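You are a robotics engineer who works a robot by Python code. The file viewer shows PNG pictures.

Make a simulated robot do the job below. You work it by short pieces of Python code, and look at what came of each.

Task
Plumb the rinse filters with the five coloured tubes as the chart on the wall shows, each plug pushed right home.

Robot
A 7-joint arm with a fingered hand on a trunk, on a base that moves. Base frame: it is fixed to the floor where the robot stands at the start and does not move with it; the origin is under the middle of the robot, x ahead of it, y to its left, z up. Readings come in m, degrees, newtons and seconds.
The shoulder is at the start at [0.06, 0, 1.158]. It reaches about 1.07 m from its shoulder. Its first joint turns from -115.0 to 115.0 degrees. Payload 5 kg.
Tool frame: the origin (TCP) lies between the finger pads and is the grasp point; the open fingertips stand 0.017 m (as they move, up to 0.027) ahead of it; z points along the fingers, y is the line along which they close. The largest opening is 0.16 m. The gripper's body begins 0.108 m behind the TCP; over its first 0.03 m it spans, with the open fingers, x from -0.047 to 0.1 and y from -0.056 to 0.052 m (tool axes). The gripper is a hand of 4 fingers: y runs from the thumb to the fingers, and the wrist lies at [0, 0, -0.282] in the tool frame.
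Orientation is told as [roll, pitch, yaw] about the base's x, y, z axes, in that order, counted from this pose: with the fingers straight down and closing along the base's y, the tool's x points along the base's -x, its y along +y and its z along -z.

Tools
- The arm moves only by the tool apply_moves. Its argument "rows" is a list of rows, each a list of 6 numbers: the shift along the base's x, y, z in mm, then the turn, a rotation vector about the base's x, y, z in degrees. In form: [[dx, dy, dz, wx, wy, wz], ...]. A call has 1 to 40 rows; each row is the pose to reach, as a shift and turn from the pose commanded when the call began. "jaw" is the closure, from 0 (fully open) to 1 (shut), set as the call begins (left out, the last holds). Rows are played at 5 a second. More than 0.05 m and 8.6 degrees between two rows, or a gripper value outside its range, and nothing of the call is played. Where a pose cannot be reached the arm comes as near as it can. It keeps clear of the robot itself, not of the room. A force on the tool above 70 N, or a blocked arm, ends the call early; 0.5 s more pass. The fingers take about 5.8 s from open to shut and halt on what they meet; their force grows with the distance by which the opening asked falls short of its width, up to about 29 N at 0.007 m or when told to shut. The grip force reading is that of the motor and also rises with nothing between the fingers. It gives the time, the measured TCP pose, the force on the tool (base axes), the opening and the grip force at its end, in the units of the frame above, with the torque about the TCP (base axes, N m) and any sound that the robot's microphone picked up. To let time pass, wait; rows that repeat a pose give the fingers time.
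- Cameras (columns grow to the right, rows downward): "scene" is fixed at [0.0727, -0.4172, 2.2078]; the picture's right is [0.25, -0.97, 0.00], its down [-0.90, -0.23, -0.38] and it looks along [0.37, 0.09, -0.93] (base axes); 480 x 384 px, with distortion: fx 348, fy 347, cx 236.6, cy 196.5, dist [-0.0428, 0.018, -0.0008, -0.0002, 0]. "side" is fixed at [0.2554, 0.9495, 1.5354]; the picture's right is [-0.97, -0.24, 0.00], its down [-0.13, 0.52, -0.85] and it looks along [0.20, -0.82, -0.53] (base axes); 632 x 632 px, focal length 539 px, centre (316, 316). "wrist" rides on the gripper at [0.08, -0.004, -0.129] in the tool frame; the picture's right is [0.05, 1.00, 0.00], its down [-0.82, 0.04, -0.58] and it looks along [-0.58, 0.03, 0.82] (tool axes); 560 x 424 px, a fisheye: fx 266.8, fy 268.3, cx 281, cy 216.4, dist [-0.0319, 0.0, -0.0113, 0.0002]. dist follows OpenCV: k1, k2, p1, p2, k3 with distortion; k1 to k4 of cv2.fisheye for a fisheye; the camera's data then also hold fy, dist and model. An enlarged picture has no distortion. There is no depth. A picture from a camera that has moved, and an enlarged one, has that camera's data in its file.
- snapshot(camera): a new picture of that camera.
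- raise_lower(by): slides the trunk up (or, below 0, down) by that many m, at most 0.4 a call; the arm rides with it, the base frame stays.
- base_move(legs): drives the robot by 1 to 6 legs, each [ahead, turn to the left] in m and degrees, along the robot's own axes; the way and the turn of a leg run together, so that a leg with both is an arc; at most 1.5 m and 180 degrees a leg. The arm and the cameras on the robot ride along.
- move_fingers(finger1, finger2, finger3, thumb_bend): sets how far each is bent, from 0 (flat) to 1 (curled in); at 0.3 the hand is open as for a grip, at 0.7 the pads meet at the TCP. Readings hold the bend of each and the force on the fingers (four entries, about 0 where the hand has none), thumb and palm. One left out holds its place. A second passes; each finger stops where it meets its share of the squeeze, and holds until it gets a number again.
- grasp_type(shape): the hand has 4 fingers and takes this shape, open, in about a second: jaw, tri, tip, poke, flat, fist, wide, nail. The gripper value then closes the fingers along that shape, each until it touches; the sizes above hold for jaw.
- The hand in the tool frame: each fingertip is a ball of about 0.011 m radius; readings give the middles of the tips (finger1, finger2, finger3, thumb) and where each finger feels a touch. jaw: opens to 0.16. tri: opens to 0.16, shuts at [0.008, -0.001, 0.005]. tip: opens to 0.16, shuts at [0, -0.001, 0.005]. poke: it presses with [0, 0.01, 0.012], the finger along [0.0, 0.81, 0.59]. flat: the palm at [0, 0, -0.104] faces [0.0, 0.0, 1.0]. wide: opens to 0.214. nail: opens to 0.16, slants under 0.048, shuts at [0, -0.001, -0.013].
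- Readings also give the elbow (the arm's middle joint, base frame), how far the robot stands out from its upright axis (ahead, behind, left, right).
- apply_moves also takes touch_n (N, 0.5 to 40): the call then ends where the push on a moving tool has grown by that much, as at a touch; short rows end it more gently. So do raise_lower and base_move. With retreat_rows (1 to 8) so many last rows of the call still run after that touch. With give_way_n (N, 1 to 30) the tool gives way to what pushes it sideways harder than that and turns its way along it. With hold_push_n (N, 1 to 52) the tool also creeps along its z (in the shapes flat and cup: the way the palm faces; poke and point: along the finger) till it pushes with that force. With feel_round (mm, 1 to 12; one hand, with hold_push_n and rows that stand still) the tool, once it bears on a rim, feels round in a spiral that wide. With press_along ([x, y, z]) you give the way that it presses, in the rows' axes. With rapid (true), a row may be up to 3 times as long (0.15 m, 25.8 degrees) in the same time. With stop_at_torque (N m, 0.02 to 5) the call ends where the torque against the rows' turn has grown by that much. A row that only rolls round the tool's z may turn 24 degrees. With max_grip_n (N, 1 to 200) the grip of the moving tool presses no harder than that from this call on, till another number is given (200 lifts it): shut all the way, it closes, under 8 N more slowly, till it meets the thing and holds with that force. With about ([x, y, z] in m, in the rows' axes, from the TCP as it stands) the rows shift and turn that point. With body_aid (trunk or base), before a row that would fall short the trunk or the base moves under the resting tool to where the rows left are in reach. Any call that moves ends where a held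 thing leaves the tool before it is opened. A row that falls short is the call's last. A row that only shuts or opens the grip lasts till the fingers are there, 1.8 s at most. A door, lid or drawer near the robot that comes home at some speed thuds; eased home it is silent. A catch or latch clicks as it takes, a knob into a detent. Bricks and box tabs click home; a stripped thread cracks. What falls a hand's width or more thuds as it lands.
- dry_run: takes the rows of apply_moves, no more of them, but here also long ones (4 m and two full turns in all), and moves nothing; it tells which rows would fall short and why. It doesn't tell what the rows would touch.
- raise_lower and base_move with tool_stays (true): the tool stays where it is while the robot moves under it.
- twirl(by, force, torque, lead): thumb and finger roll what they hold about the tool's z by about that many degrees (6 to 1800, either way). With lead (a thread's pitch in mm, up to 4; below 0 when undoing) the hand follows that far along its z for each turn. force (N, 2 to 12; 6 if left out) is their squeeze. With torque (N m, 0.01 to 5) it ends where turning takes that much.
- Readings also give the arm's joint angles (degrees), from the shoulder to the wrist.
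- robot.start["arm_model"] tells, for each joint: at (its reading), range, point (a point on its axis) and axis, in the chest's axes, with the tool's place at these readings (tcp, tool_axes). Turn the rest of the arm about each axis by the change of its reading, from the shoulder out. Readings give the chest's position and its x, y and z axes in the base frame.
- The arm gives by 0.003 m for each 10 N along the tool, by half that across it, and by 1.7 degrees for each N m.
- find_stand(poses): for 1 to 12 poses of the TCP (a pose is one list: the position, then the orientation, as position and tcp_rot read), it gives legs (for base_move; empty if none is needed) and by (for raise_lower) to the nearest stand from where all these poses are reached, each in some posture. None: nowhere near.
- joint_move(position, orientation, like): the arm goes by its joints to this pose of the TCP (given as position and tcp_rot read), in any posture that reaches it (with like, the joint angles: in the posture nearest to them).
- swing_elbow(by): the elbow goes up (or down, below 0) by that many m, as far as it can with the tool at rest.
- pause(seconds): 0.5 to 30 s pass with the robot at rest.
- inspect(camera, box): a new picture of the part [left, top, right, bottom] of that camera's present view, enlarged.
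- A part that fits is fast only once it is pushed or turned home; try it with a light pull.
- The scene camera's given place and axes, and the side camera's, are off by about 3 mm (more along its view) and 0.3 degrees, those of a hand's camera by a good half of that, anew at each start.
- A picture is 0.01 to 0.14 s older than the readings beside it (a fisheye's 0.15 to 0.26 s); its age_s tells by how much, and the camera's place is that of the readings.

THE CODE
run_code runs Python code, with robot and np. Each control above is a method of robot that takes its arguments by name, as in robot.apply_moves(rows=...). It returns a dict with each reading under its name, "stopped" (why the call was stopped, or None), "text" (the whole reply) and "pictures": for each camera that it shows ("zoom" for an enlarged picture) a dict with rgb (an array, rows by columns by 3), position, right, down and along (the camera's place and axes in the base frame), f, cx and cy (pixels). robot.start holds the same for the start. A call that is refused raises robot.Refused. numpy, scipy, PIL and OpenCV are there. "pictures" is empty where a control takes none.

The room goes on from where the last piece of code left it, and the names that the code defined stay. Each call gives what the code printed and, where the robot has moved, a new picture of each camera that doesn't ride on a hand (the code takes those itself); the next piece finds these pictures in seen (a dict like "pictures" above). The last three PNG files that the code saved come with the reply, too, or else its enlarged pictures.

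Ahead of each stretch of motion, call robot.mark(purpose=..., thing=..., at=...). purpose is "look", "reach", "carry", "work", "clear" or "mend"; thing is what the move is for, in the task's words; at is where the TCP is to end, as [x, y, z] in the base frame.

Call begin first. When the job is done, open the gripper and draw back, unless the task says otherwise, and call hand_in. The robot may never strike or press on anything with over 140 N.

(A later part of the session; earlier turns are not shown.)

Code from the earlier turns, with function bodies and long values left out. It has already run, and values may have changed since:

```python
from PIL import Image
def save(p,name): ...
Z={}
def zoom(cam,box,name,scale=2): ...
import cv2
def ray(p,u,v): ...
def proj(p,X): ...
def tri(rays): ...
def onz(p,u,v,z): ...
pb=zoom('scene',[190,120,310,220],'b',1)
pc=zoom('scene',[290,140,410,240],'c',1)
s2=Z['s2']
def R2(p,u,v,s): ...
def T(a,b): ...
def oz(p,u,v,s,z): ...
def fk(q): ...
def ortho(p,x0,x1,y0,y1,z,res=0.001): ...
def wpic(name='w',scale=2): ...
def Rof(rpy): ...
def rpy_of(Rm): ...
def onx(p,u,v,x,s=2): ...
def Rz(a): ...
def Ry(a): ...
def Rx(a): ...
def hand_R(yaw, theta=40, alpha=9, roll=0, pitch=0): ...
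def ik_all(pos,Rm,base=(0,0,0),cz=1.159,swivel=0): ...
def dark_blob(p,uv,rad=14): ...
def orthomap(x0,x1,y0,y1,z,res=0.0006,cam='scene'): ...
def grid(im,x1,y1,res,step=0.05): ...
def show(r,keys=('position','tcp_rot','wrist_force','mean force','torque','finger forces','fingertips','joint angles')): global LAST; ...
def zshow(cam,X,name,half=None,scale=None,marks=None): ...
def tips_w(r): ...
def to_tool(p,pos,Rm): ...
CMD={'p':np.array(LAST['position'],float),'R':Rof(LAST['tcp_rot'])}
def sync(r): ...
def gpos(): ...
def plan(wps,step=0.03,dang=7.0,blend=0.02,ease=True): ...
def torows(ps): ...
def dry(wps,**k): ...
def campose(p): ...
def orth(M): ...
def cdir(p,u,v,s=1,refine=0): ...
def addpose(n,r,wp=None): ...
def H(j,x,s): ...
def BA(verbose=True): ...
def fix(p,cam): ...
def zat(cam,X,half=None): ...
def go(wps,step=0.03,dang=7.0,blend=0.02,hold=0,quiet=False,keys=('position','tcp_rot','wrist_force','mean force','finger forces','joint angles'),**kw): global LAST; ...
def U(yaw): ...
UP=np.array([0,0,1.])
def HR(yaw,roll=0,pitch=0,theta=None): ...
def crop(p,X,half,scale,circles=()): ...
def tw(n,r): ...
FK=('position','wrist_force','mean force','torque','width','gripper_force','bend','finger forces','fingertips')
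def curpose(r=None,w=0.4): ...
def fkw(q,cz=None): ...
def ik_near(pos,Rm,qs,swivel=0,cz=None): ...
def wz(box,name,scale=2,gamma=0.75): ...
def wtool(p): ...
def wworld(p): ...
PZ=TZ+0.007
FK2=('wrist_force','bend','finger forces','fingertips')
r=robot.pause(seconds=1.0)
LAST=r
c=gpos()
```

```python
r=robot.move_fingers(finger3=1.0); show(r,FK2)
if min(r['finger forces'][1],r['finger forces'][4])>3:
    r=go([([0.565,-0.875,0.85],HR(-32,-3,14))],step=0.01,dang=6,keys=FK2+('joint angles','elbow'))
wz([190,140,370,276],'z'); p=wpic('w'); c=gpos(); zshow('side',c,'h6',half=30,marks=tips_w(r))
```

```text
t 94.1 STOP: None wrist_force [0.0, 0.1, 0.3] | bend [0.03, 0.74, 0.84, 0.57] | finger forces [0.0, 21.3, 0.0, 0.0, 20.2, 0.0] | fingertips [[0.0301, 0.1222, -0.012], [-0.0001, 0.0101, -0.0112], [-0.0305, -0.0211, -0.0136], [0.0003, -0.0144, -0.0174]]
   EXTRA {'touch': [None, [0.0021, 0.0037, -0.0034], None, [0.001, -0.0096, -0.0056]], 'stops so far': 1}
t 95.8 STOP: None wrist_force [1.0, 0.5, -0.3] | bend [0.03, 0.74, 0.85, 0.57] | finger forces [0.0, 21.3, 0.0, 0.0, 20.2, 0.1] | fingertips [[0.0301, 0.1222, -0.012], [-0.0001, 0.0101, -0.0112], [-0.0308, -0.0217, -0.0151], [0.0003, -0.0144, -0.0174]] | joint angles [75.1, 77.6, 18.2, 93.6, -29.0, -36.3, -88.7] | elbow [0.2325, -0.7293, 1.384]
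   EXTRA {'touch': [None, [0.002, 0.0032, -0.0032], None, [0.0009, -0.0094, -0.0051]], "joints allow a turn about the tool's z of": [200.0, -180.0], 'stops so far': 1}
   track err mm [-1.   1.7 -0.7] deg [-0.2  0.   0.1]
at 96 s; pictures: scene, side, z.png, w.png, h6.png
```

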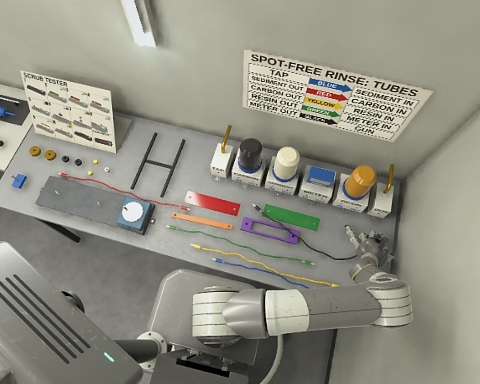

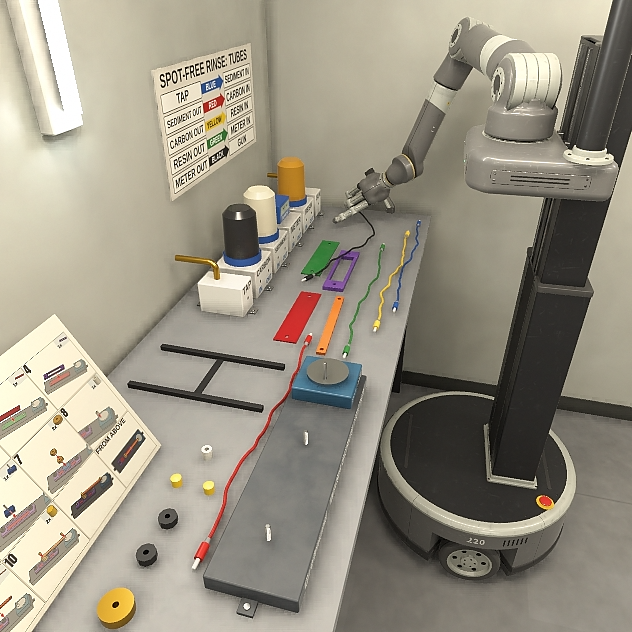

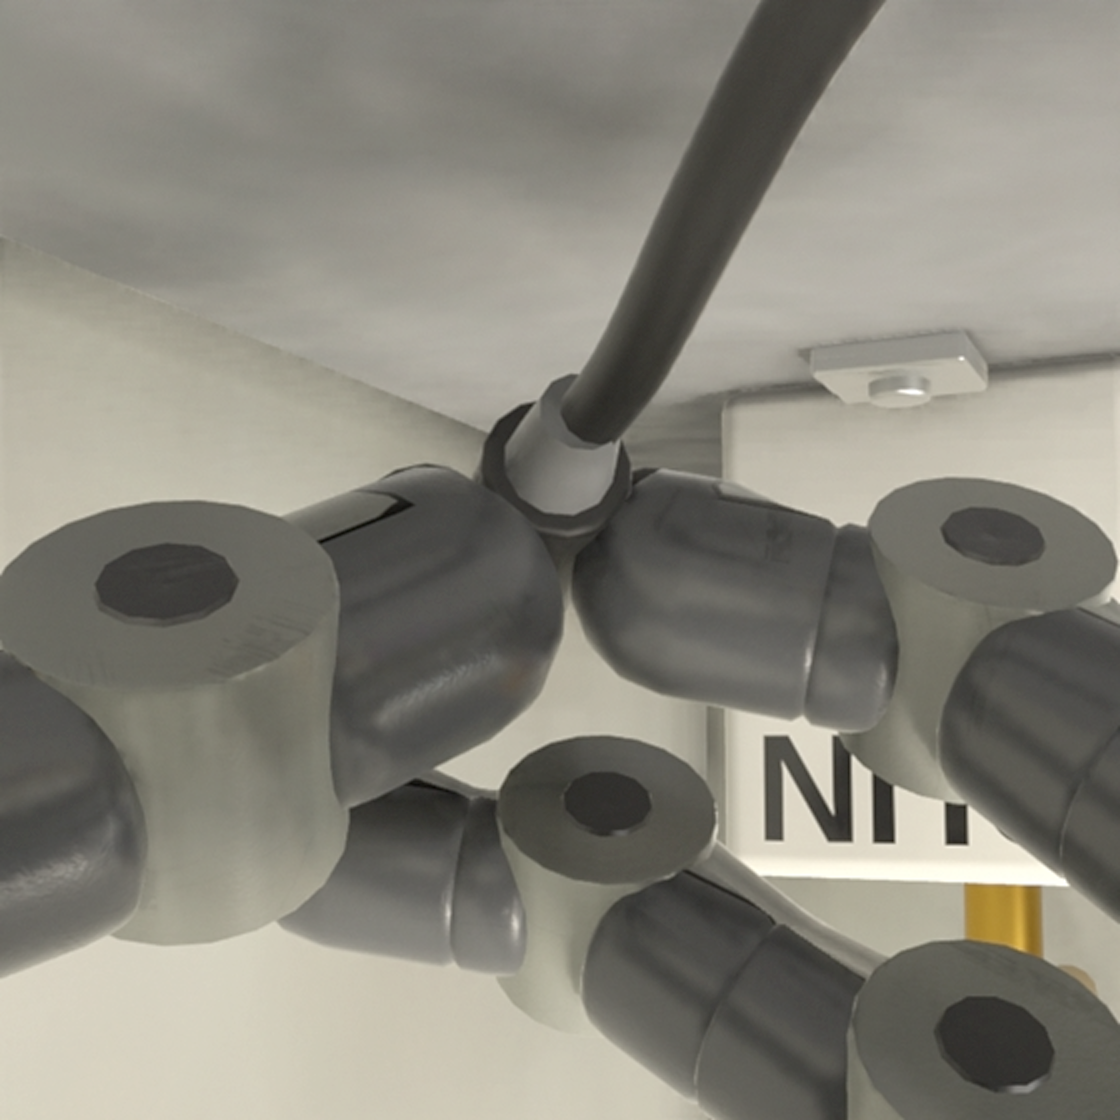

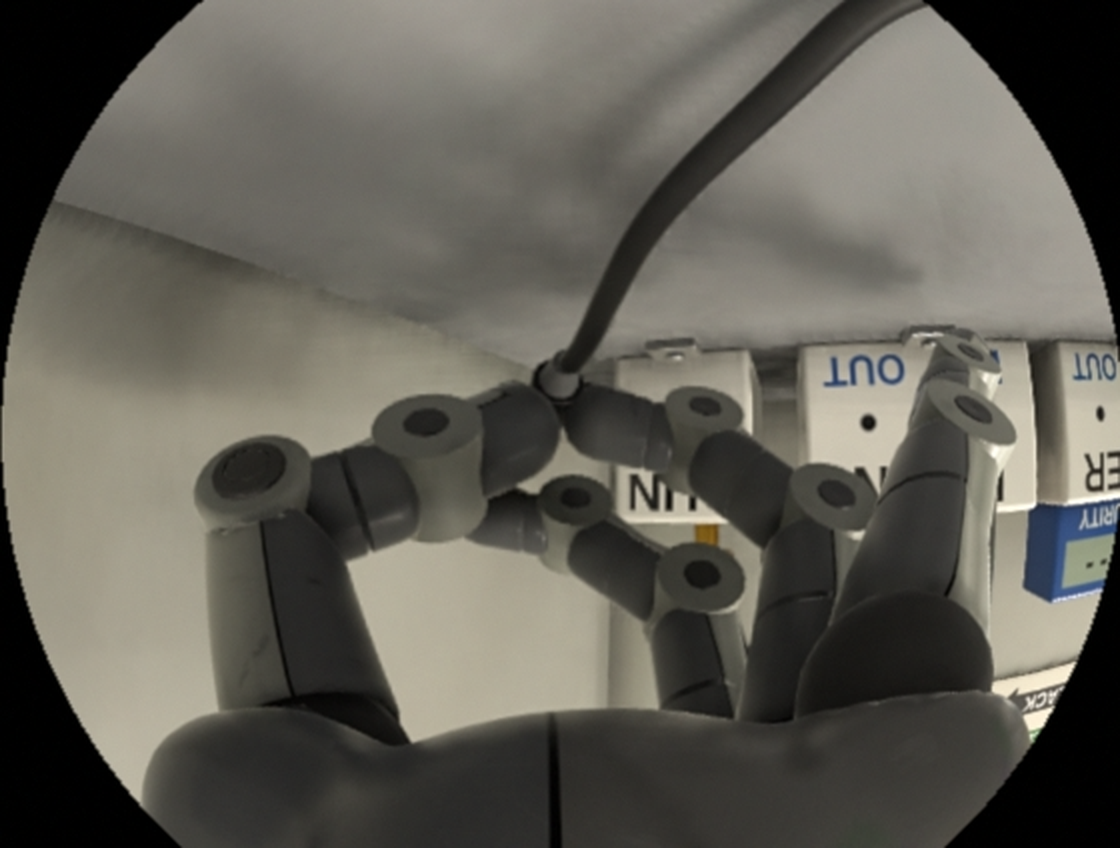

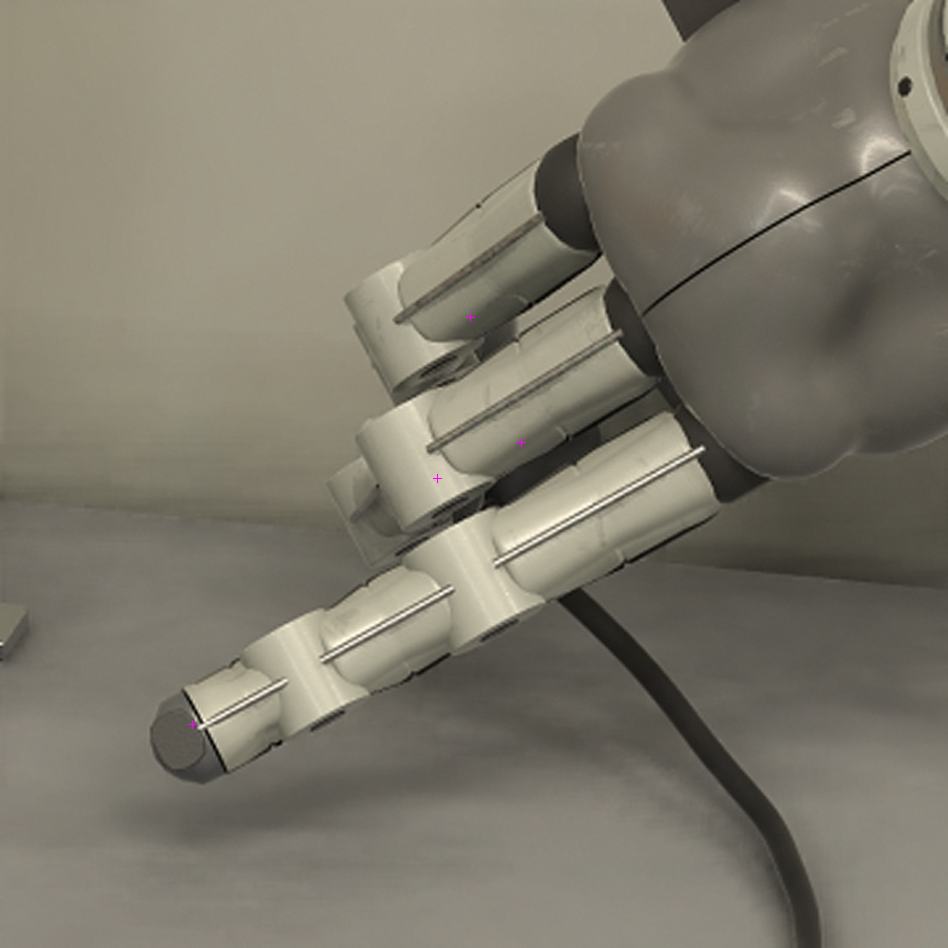

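```python
for i in range(4):
    r=robot.move_fingers(finger3=1.0); print(r['clock'],r['bend'],r['finger forces'],r['fingertips'][2])
    if r['bend'][2]>=0.975: break
r=go([([0.595,-0.868,0.852],HR(-10,-8,6)),([0.625,-0.870,0.847],hand_R(-1.5,36,0))],step=0.012,dang=6,keys=FK2+('joint angles','elbow','stands out'))
curpose()
wz([220,150,340,240],'z'); p=wpic('w'); c=gpos()+[0.03,0,0]; zshow('side',c,'h6',half=26)
```

```text
96.8 [0.03, 0.74, 0.89, 0.57] [0.1, 21.3, 0.0, 0.0, 20.2, 0.0] [-0.0299, -0.0249, -0.0252]
97.7 [0.03, 0.74, 0.94, 0.57] [0.0, 21.2, 0.0, 0.0, 20.2, 0.1] [-0.0302, -0.0263, -0.0388]
98.7 [0.03, 0.73, 0.99, 0.59] [0.0, 27.0, 0.1, 0.1, 25.6, 0.0] [-0.0303, -0.0265, -0.0504]
t 100.6 STOP: stopped in row 8: the held thing left the tool; the commanded pose is now the measured one wrist_force [-0.6, -0.5, 0.5] | bend [0.01, 0.76, 1.0, 0.62] | finger forces [0.0, 0.0, 0.0, 0.1, 0.0, 0.1] | fingertips [[0.0303, 0.1252, -0.0149], [0.0006, 0.0058, -0.0127], [-0.0295, -0.0254, -0.0524], [0.0004, -0.0125, -0.019]] | joint angles [61.6, 77.3, 8.3, 73.6, -104.7, -27.6, -24.0] | elbow [0.3082, -0.6957, 1.3856] | stands out [0.588, 0.302, 0.345, 0.598]
   EXTRA {"joints allow a turn about the tool's z of": [190.0, -180.0], 'stops so far': 1, 'stopped in row 8': 'the held thing left the tool; the commanded pose is now the measured one'}
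   track err mm [0. 0. 0.] deg [0. 0. 0.]
at 101 s; pictures: scene, side, z.png, w.png, h6.png
```

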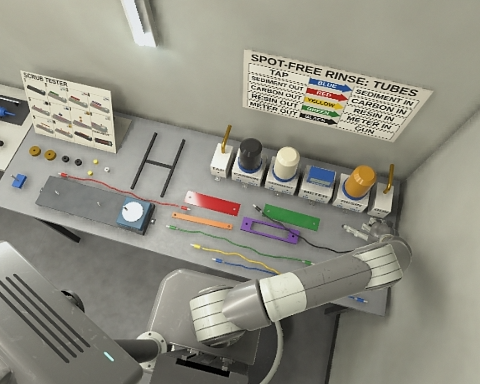

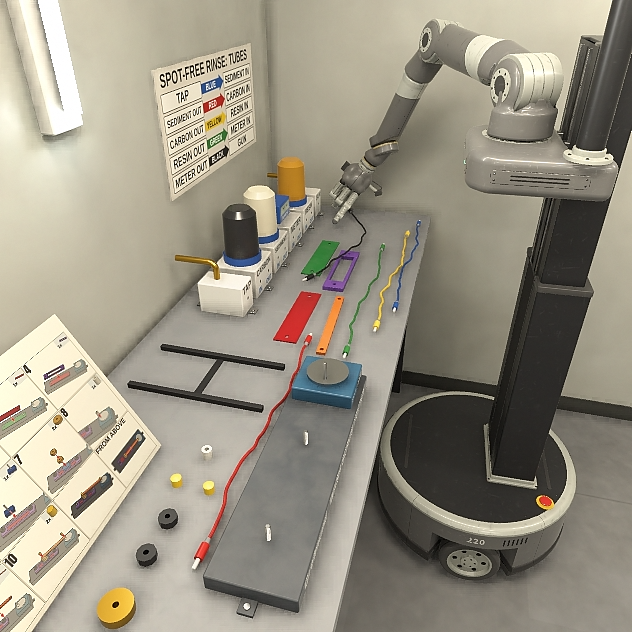

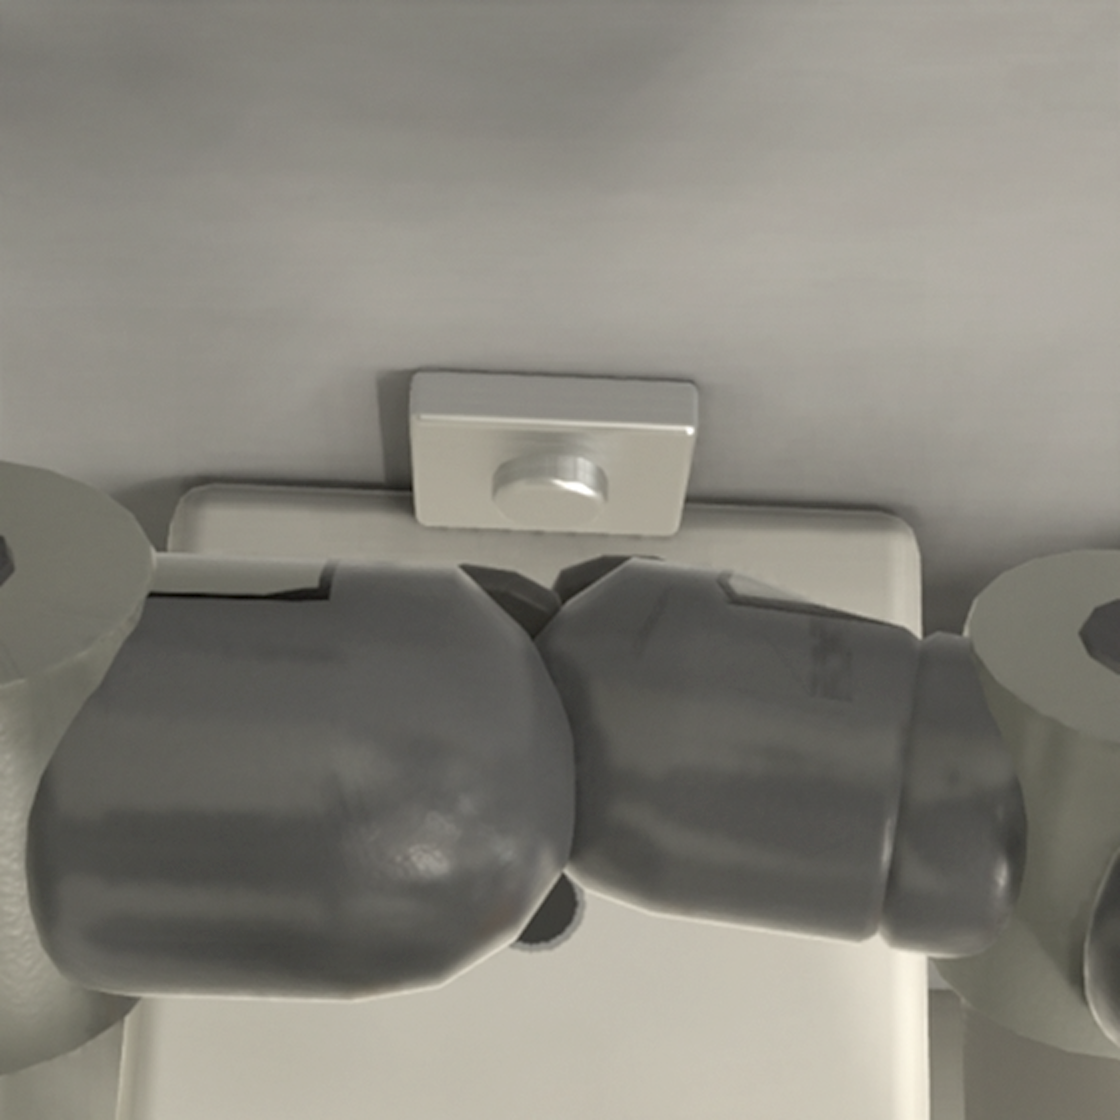

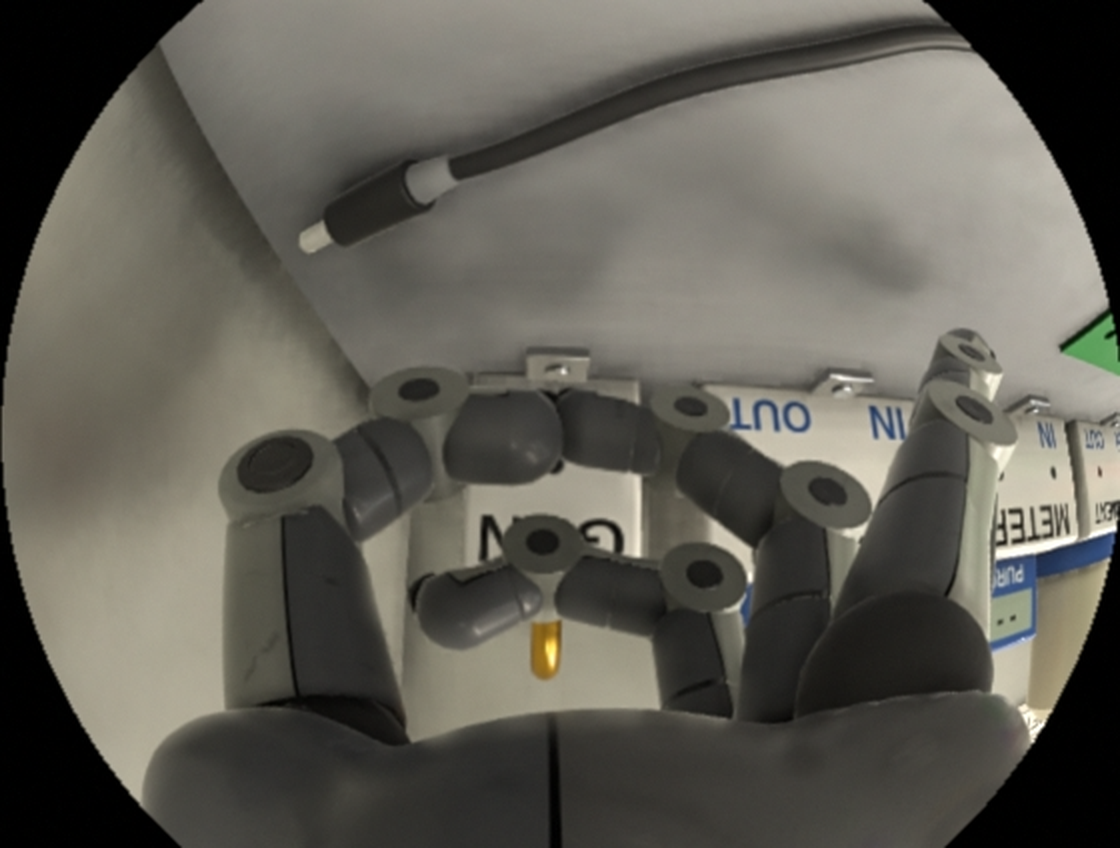

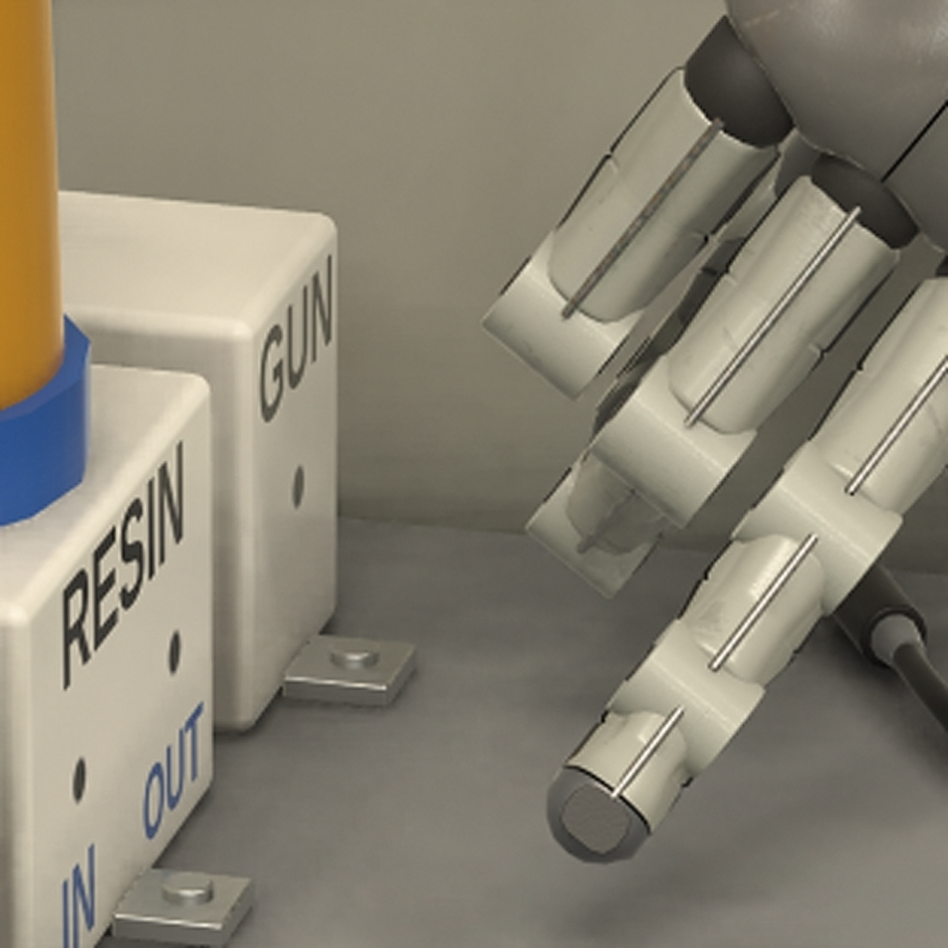

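```python
w=wworld(Z['w'])
print(oz(w,301,243,2,PZ),oz(w,452,169,2,PZ))
wz([140,55,250,145],'z')
p1=robot.inspect(camera='side',box=[220,60,330,170])['pictures']['zoom']; p1=fix(p1,'side')
p2=robot.inspect(camera='scene',box=[380,100,480,180])['pictures']['zoom']; p2=fix(p2,'scene')
def stretch(p):
    g=cv2.GaussianBlur(np.asarray(p['rgb']).astype(np.float32),(0,0),1.2); lo,hi=np.percentile(g,[2,80]); return (np.clip((g-lo)/(hi-lo),0,1)*255).astype(np.uint8)
a=stretch(p1); b=np.zeros((632,480,3),np.uint8); b[:384]=stretch(p2); Image.fromarray(np.hstack([a,b])).save('t.png')
# canister and meter block
s2f=fix(s2,'side'); pcf=fix(pc,'scene'); pbf=fix(pb,'scene')
print('meter block top FL',tri([R2(pcf,82,135,1),R2(s2f,301,315,1.5)]),'FR',tri([R2(pcf,174,158,1),R2(s2f,381,223,1.5)]))
print('sed top',tri([R2(pbf,389,131,1),R2(s2f,118,164,1.5)]))
def ony(p,u,v,s,y):
    o,dd=R2(p,u,v,s); return o+dd*(y-o[1])/dd[1]
print('sed can front',ony(s2f,275,490,1.5,-0.456),ony(s2f,257,210,1.5,-0.456),'ring',ony(s2f,292,520,1.5,-0.458),ony(s2f,294,570,1.5,-0.458))
```

```text
[ 0.5975 -0.9408  0.806 ] [ 0.5746 -0.8934  0.806 ]
meter block top FL (array([ 0.7356, -0.5475,  0.9426]), [0.002689179883124035, 0.002689179883124309]) FR (array([ 0.7342, -0.6459,  0.9419]), [0.002082201856311256, 0.0020822018563114364])
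sed top (array([ 0.7628, -0.448 ,  1.0274]), [0.0007905974459497724, 0.0007905974459497339])
sed can front [ 0.7153 -0.456   0.9146] [ 0.7177 -0.456   1.0125] ring [ 0.7103 -0.458   0.9033] [ 0.7103 -0.458   0.8849]
at 101 s; pictures: z.png, t.png
```

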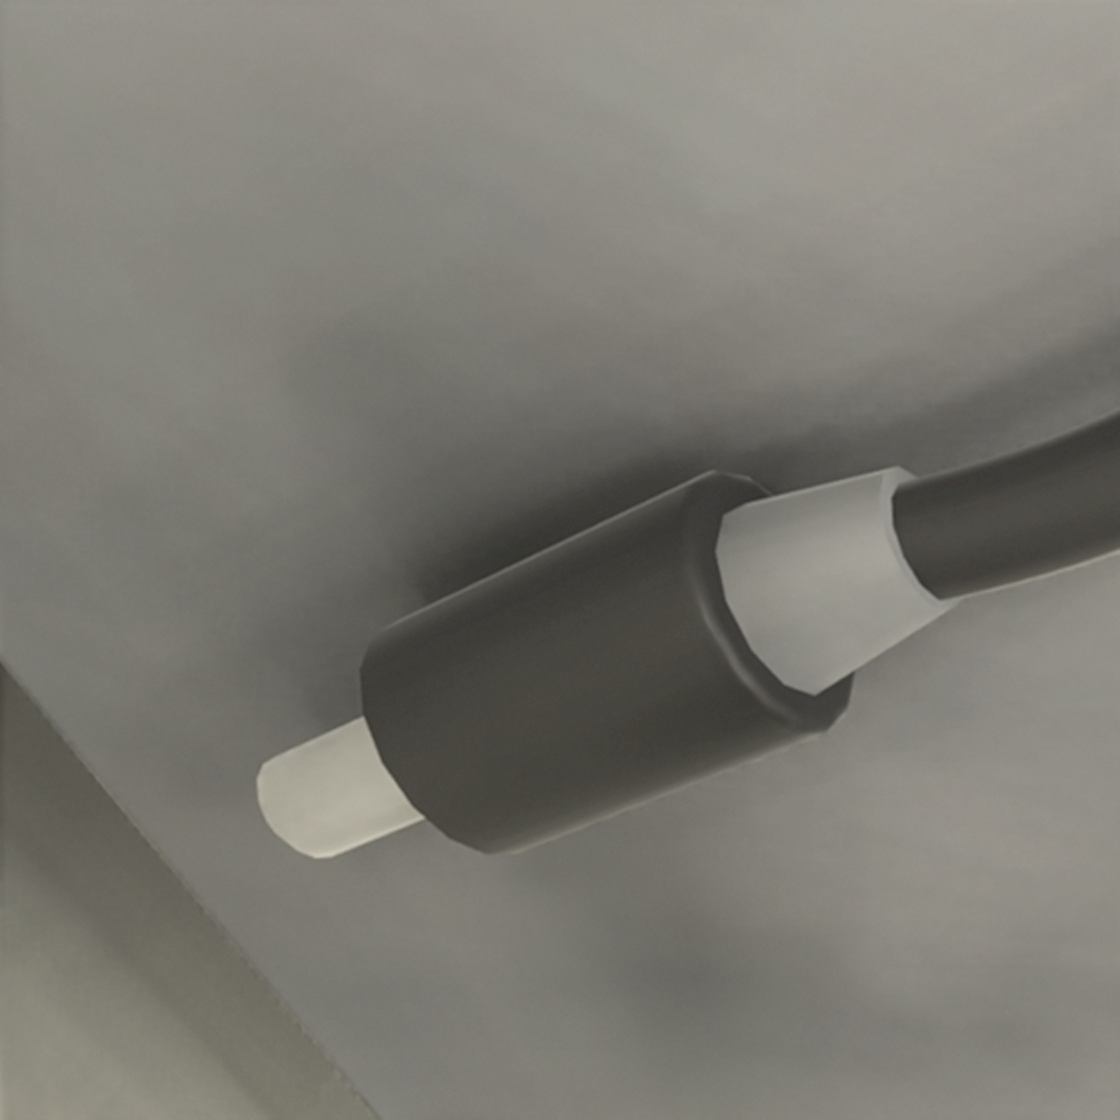

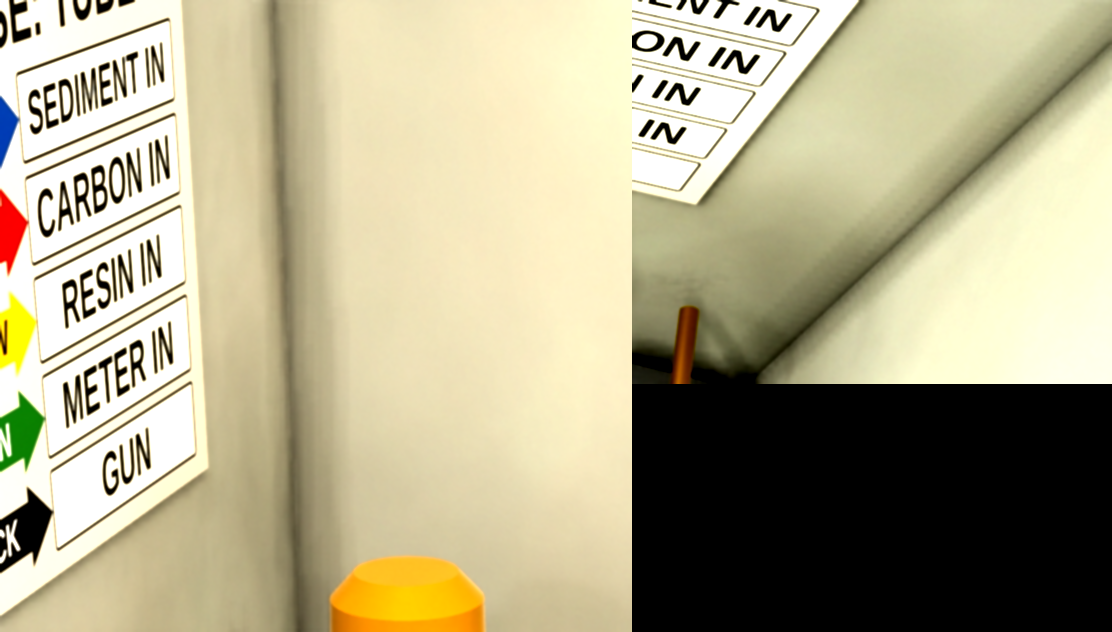

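```python
def xyint(a,b):
    (o1,d1),(o2,d2)=a,b; t=np.linalg.solve(np.stack([d1[:2],-d2[:2]],1),(o2-o1)[:2]); return (o1+t[0]*d1)[:2]
print(xyint(ray(p1,284,300),ray(p2,318,197)),xyint(ray(p1,291,450),ray(p2,170,334)))
print(LAST['position'],LAST['tcp_rot'],LAST['stands out'],fkw(LAST['joint angles'])[2][5], CMD['p']+CMD['R']@[0,-0.063,-0.051])
z=wworld(Z['z']); rear=oz(z,772,600,2,PZ); front=oz(z,440,745,2,PZ); tp_=oz(z,285,812,2,PZ); yw=np.degrees(np.arctan2(*(tp_-rear)[[1,0]])); print(rear,front,tp_,yw)
print(np.linalg.norm(rear-front),np.linalg.norm(tp_-front))
```

```text
[ 0.9012 -0.9895] [ 0.9005 -0.9889]
[0.6322, -0.866, 0.8373] [0.1, -35.9, -1.7] [0.588, 0.302, 0.345, 0.598] [ 0.4676 -0.8635  1.0655] [ 0.6005 -0.9282  0.8785]
[ 0.5791 -0.902   0.806 ] [ 0.5915 -0.9266  0.806 ] [ 0.5981 -0.9398  0.806 ] -63.30456148856174
0.027465133067997357 0.014853834617816402
at 101 s; pictures: none, as the robot has not moved
```

```python
TH,ALP=36,8
GO=np.array([0,-0.002,-0.0125])
g=rear+0.004*U(yw)+0.007*U(yw-90); g[2]=0.8165; print(g)
robot.mark(purpose='mend',thing='black tube, fallen plug',at=g.tolist())
r=go([([0.55,-0.845,0.875],HR(-40,0,8))],step=0.02,keys=('joint angles','elbow'))
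r=robot.grasp_type(shape='nail')
r=go([(g+0.03*UP,HR(-43))],step=0.006,jaw=0.785,hold=3,keys=FK2+('joint angles','elbow'))
curpose(); print(tips_w(r))
wz([190,110,370,246],'z'); p=wpic('w'); zshow('side',gpos()+[0.05,0,0],'h6',half=40)
```

```text
[ 0.5746 -0.9088  0.8165]
t 102.5 STOP: None joint angles [65.9, 68.8, 10.3, 102.4, -19.1, -36.8, -78.3] | elbow [0.2805, -0.6963, 1.4427]
   EXTRA {"joints allow a turn about the tool's z of": [360.0, -200.0], 'stops so far': 1}
   track err mm [-0.  -1.2 -1.9] deg [0.2 0.1 0.2]
t 107.2 STOP: None wrist_force [0.7, 0.5, 0.2] | bend [0.02, 0.66, 0.01, 0.51] | finger forces [0.1, 0.0, 0.1, 0.0, 0.0, 0.0] | fingertips [[0.03, 0.124, -0.0147], [0.0001, 0.0269, -0.0115], [-0.0298, 0.124, -0.0141], [0.0, -0.0301, -0.0146]] | joint angles [68.5, 75.0, 15.4, 84.3, -35.3, -13.0, -74.0] | elbow [0.2712, -0.7093, 1.4042]
   EXTRA {"joints allow a turn about the tool's z of": [320.0, -210.0], 'stops so far': 1}
   track err mm [ 0.9 -2.3  0.4] deg [ 0.  -0.3  0.4]
[[ 0.6334 -0.7953  0.8456]
 [ 0.5936 -0.8887  0.8494]
 [ 0.6691 -0.8282  0.8804]
 [ 0.5573 -0.9325  0.8453]]
at 107 s; pictures: scene, side, z.png, w.png, h6.png
```

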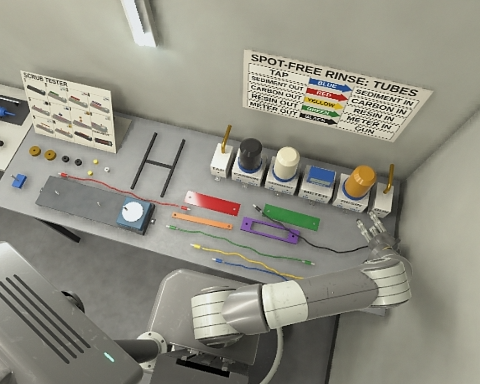

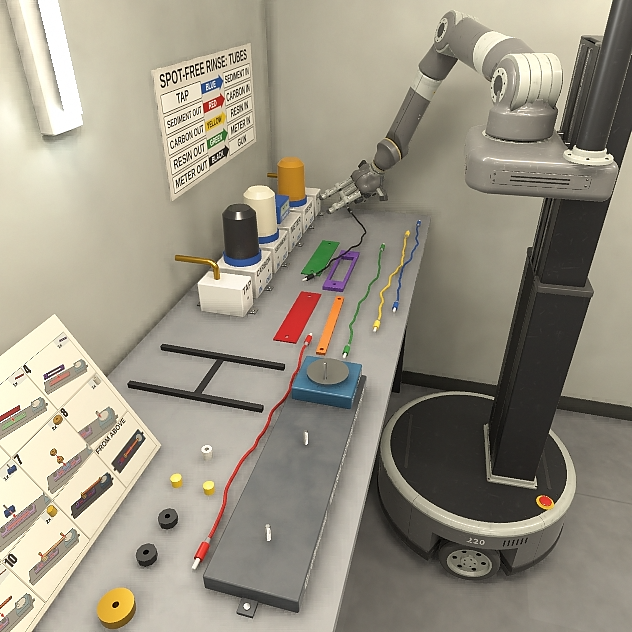

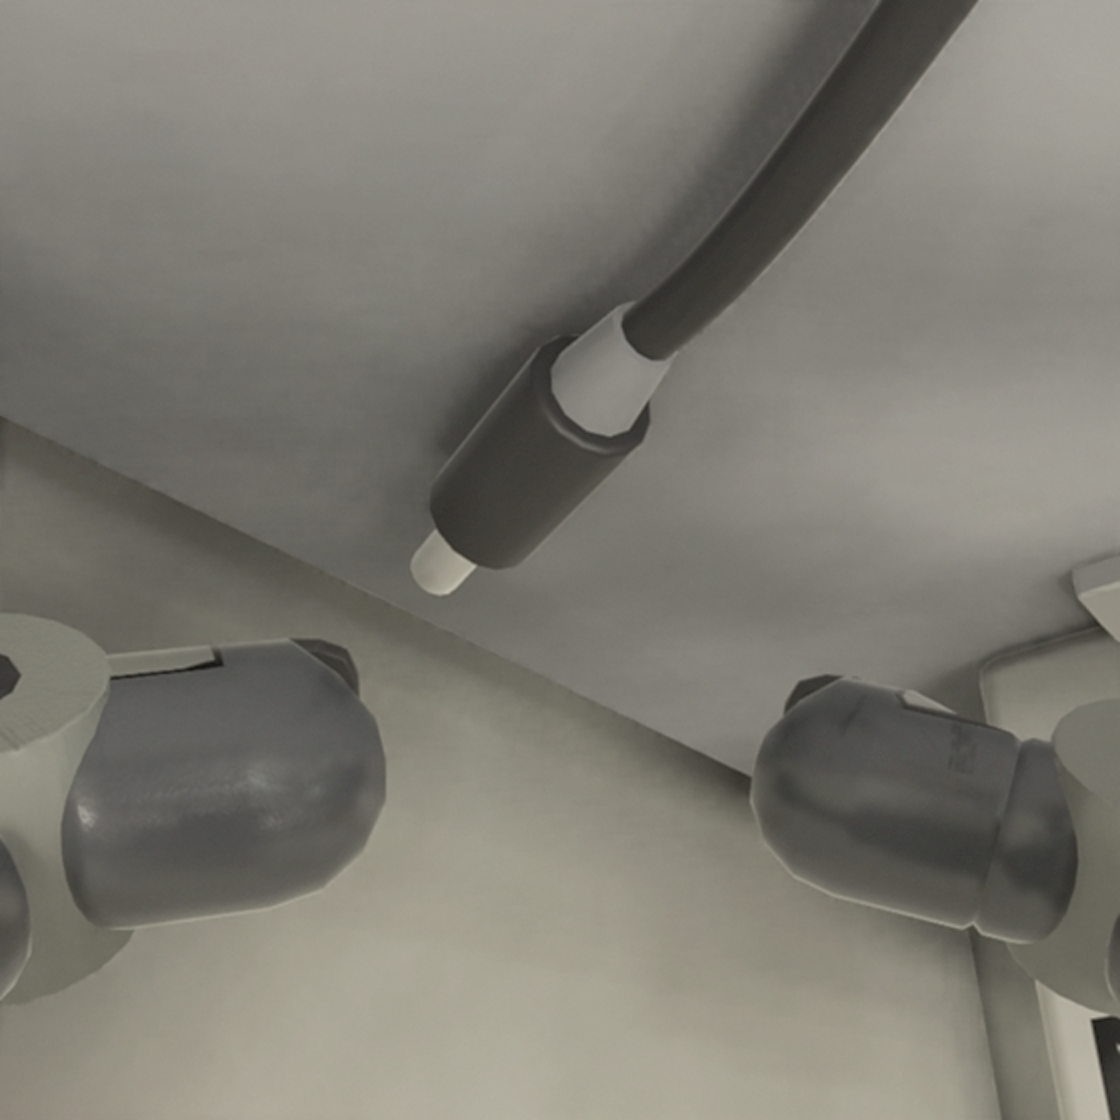

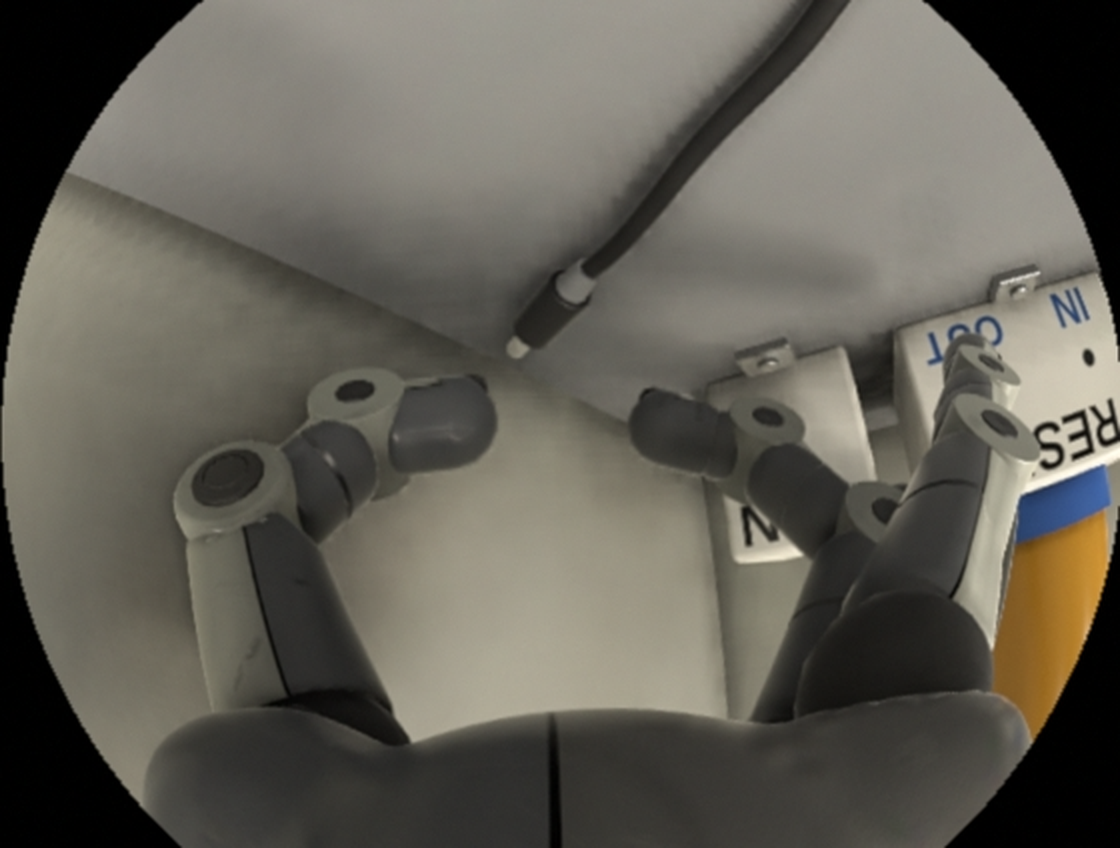

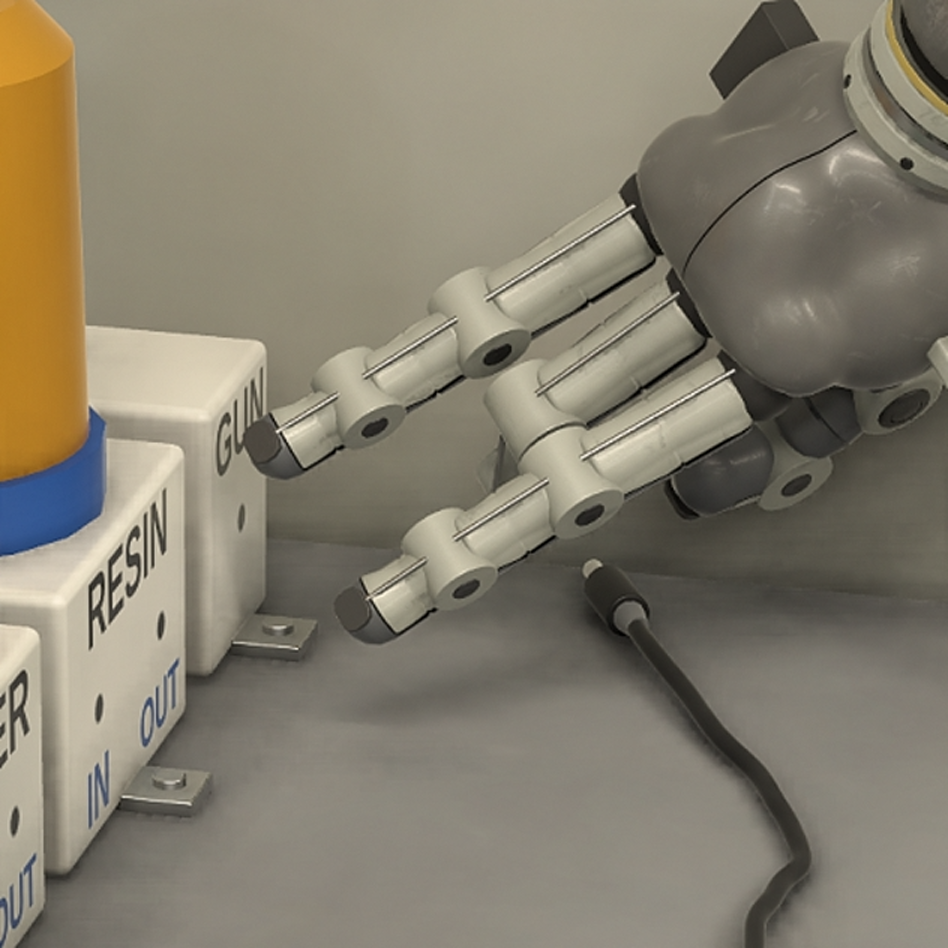

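```python
z=wworld(Z['z']); rear=oz(z,592,394,2,PZ); tp_=oz(z,436,572,2,PZ); yw=np.degrees(np.arctan2(*(tp_-rear)[[1,0]])); print(rear,tp_,yw)
g=rear+0.005*U(-51)+0.007*U(-141); g[2]=0.8165; print(g)
robot.mark(purpose='reach',thing='black tube, right plug',at=g.tolist())
r=go([(g+0.004*UP,HR(-51),0.005),(g-0.006*UP,None,0.0015)],touch_n=2.5,keys=FK)
print(tips_w(r)); wz([190,140,370,276],'z0')
if r['finger forces'][2]<0.5 and gpos()[2]<0.819:
    r=go([(gpos()-0.001*UP,None)],hold=5,jaw=1.0,max_grip_n=10,keys=FK)
wz([190,140,370,276],'z')
```

```text
[ 0.5781 -0.9036  0.806 ] [ 0.5966 -0.9403  0.806 ] -63.240519825331674
[ 0.5758 -0.9119  0.8165]
t 109.2 STOP: stopped in row 7: the force on the tool changed by as much as was asked; the commanded pose now lies on the row's line, as far along as the tool got position [0.5828, -0.9159, 0.8114] | wrist_force [-0.4, -0.1, 0.5] | torque [0.06, -0.06, 0.05] | width 0.0345 | gripper_force 0.0 | bend [0.02, 0.66, 0.02, 0.51] | finger forces [0.0, 0.0, 1.0, 0.0, 0.0, 0.0] | fingertips [[0.03, 0.124, -0.0147], [0.0001, 0.0269, -0.0115], [-0.0298, 0.124, -0.0141], [0.0, -0.0301, -0.0146]]
   EXTRA {'touch': [None, None, [-0.0373, 0.136, -0.0116], None], "joints allow a turn about the tool's z of": [260.0, -210.0], 'stops so far': 1, 'stopped in row 7': "the force on the tool changed by as much as was asked; the commanded pose now lies on the row's line, as far along as the tool got"}
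   track err mm [0. 0. 0.] deg [0. 0. 0.]
[[ 0.6492 -0.8063  0.8199]
 [ 0.5965 -0.8931  0.8237]
 [ 0.6799 -0.844   0.8547]
 [ 0.5543 -0.9313  0.8196]]
at 109 s; pictures: scene, side, z0.png, z.png
```

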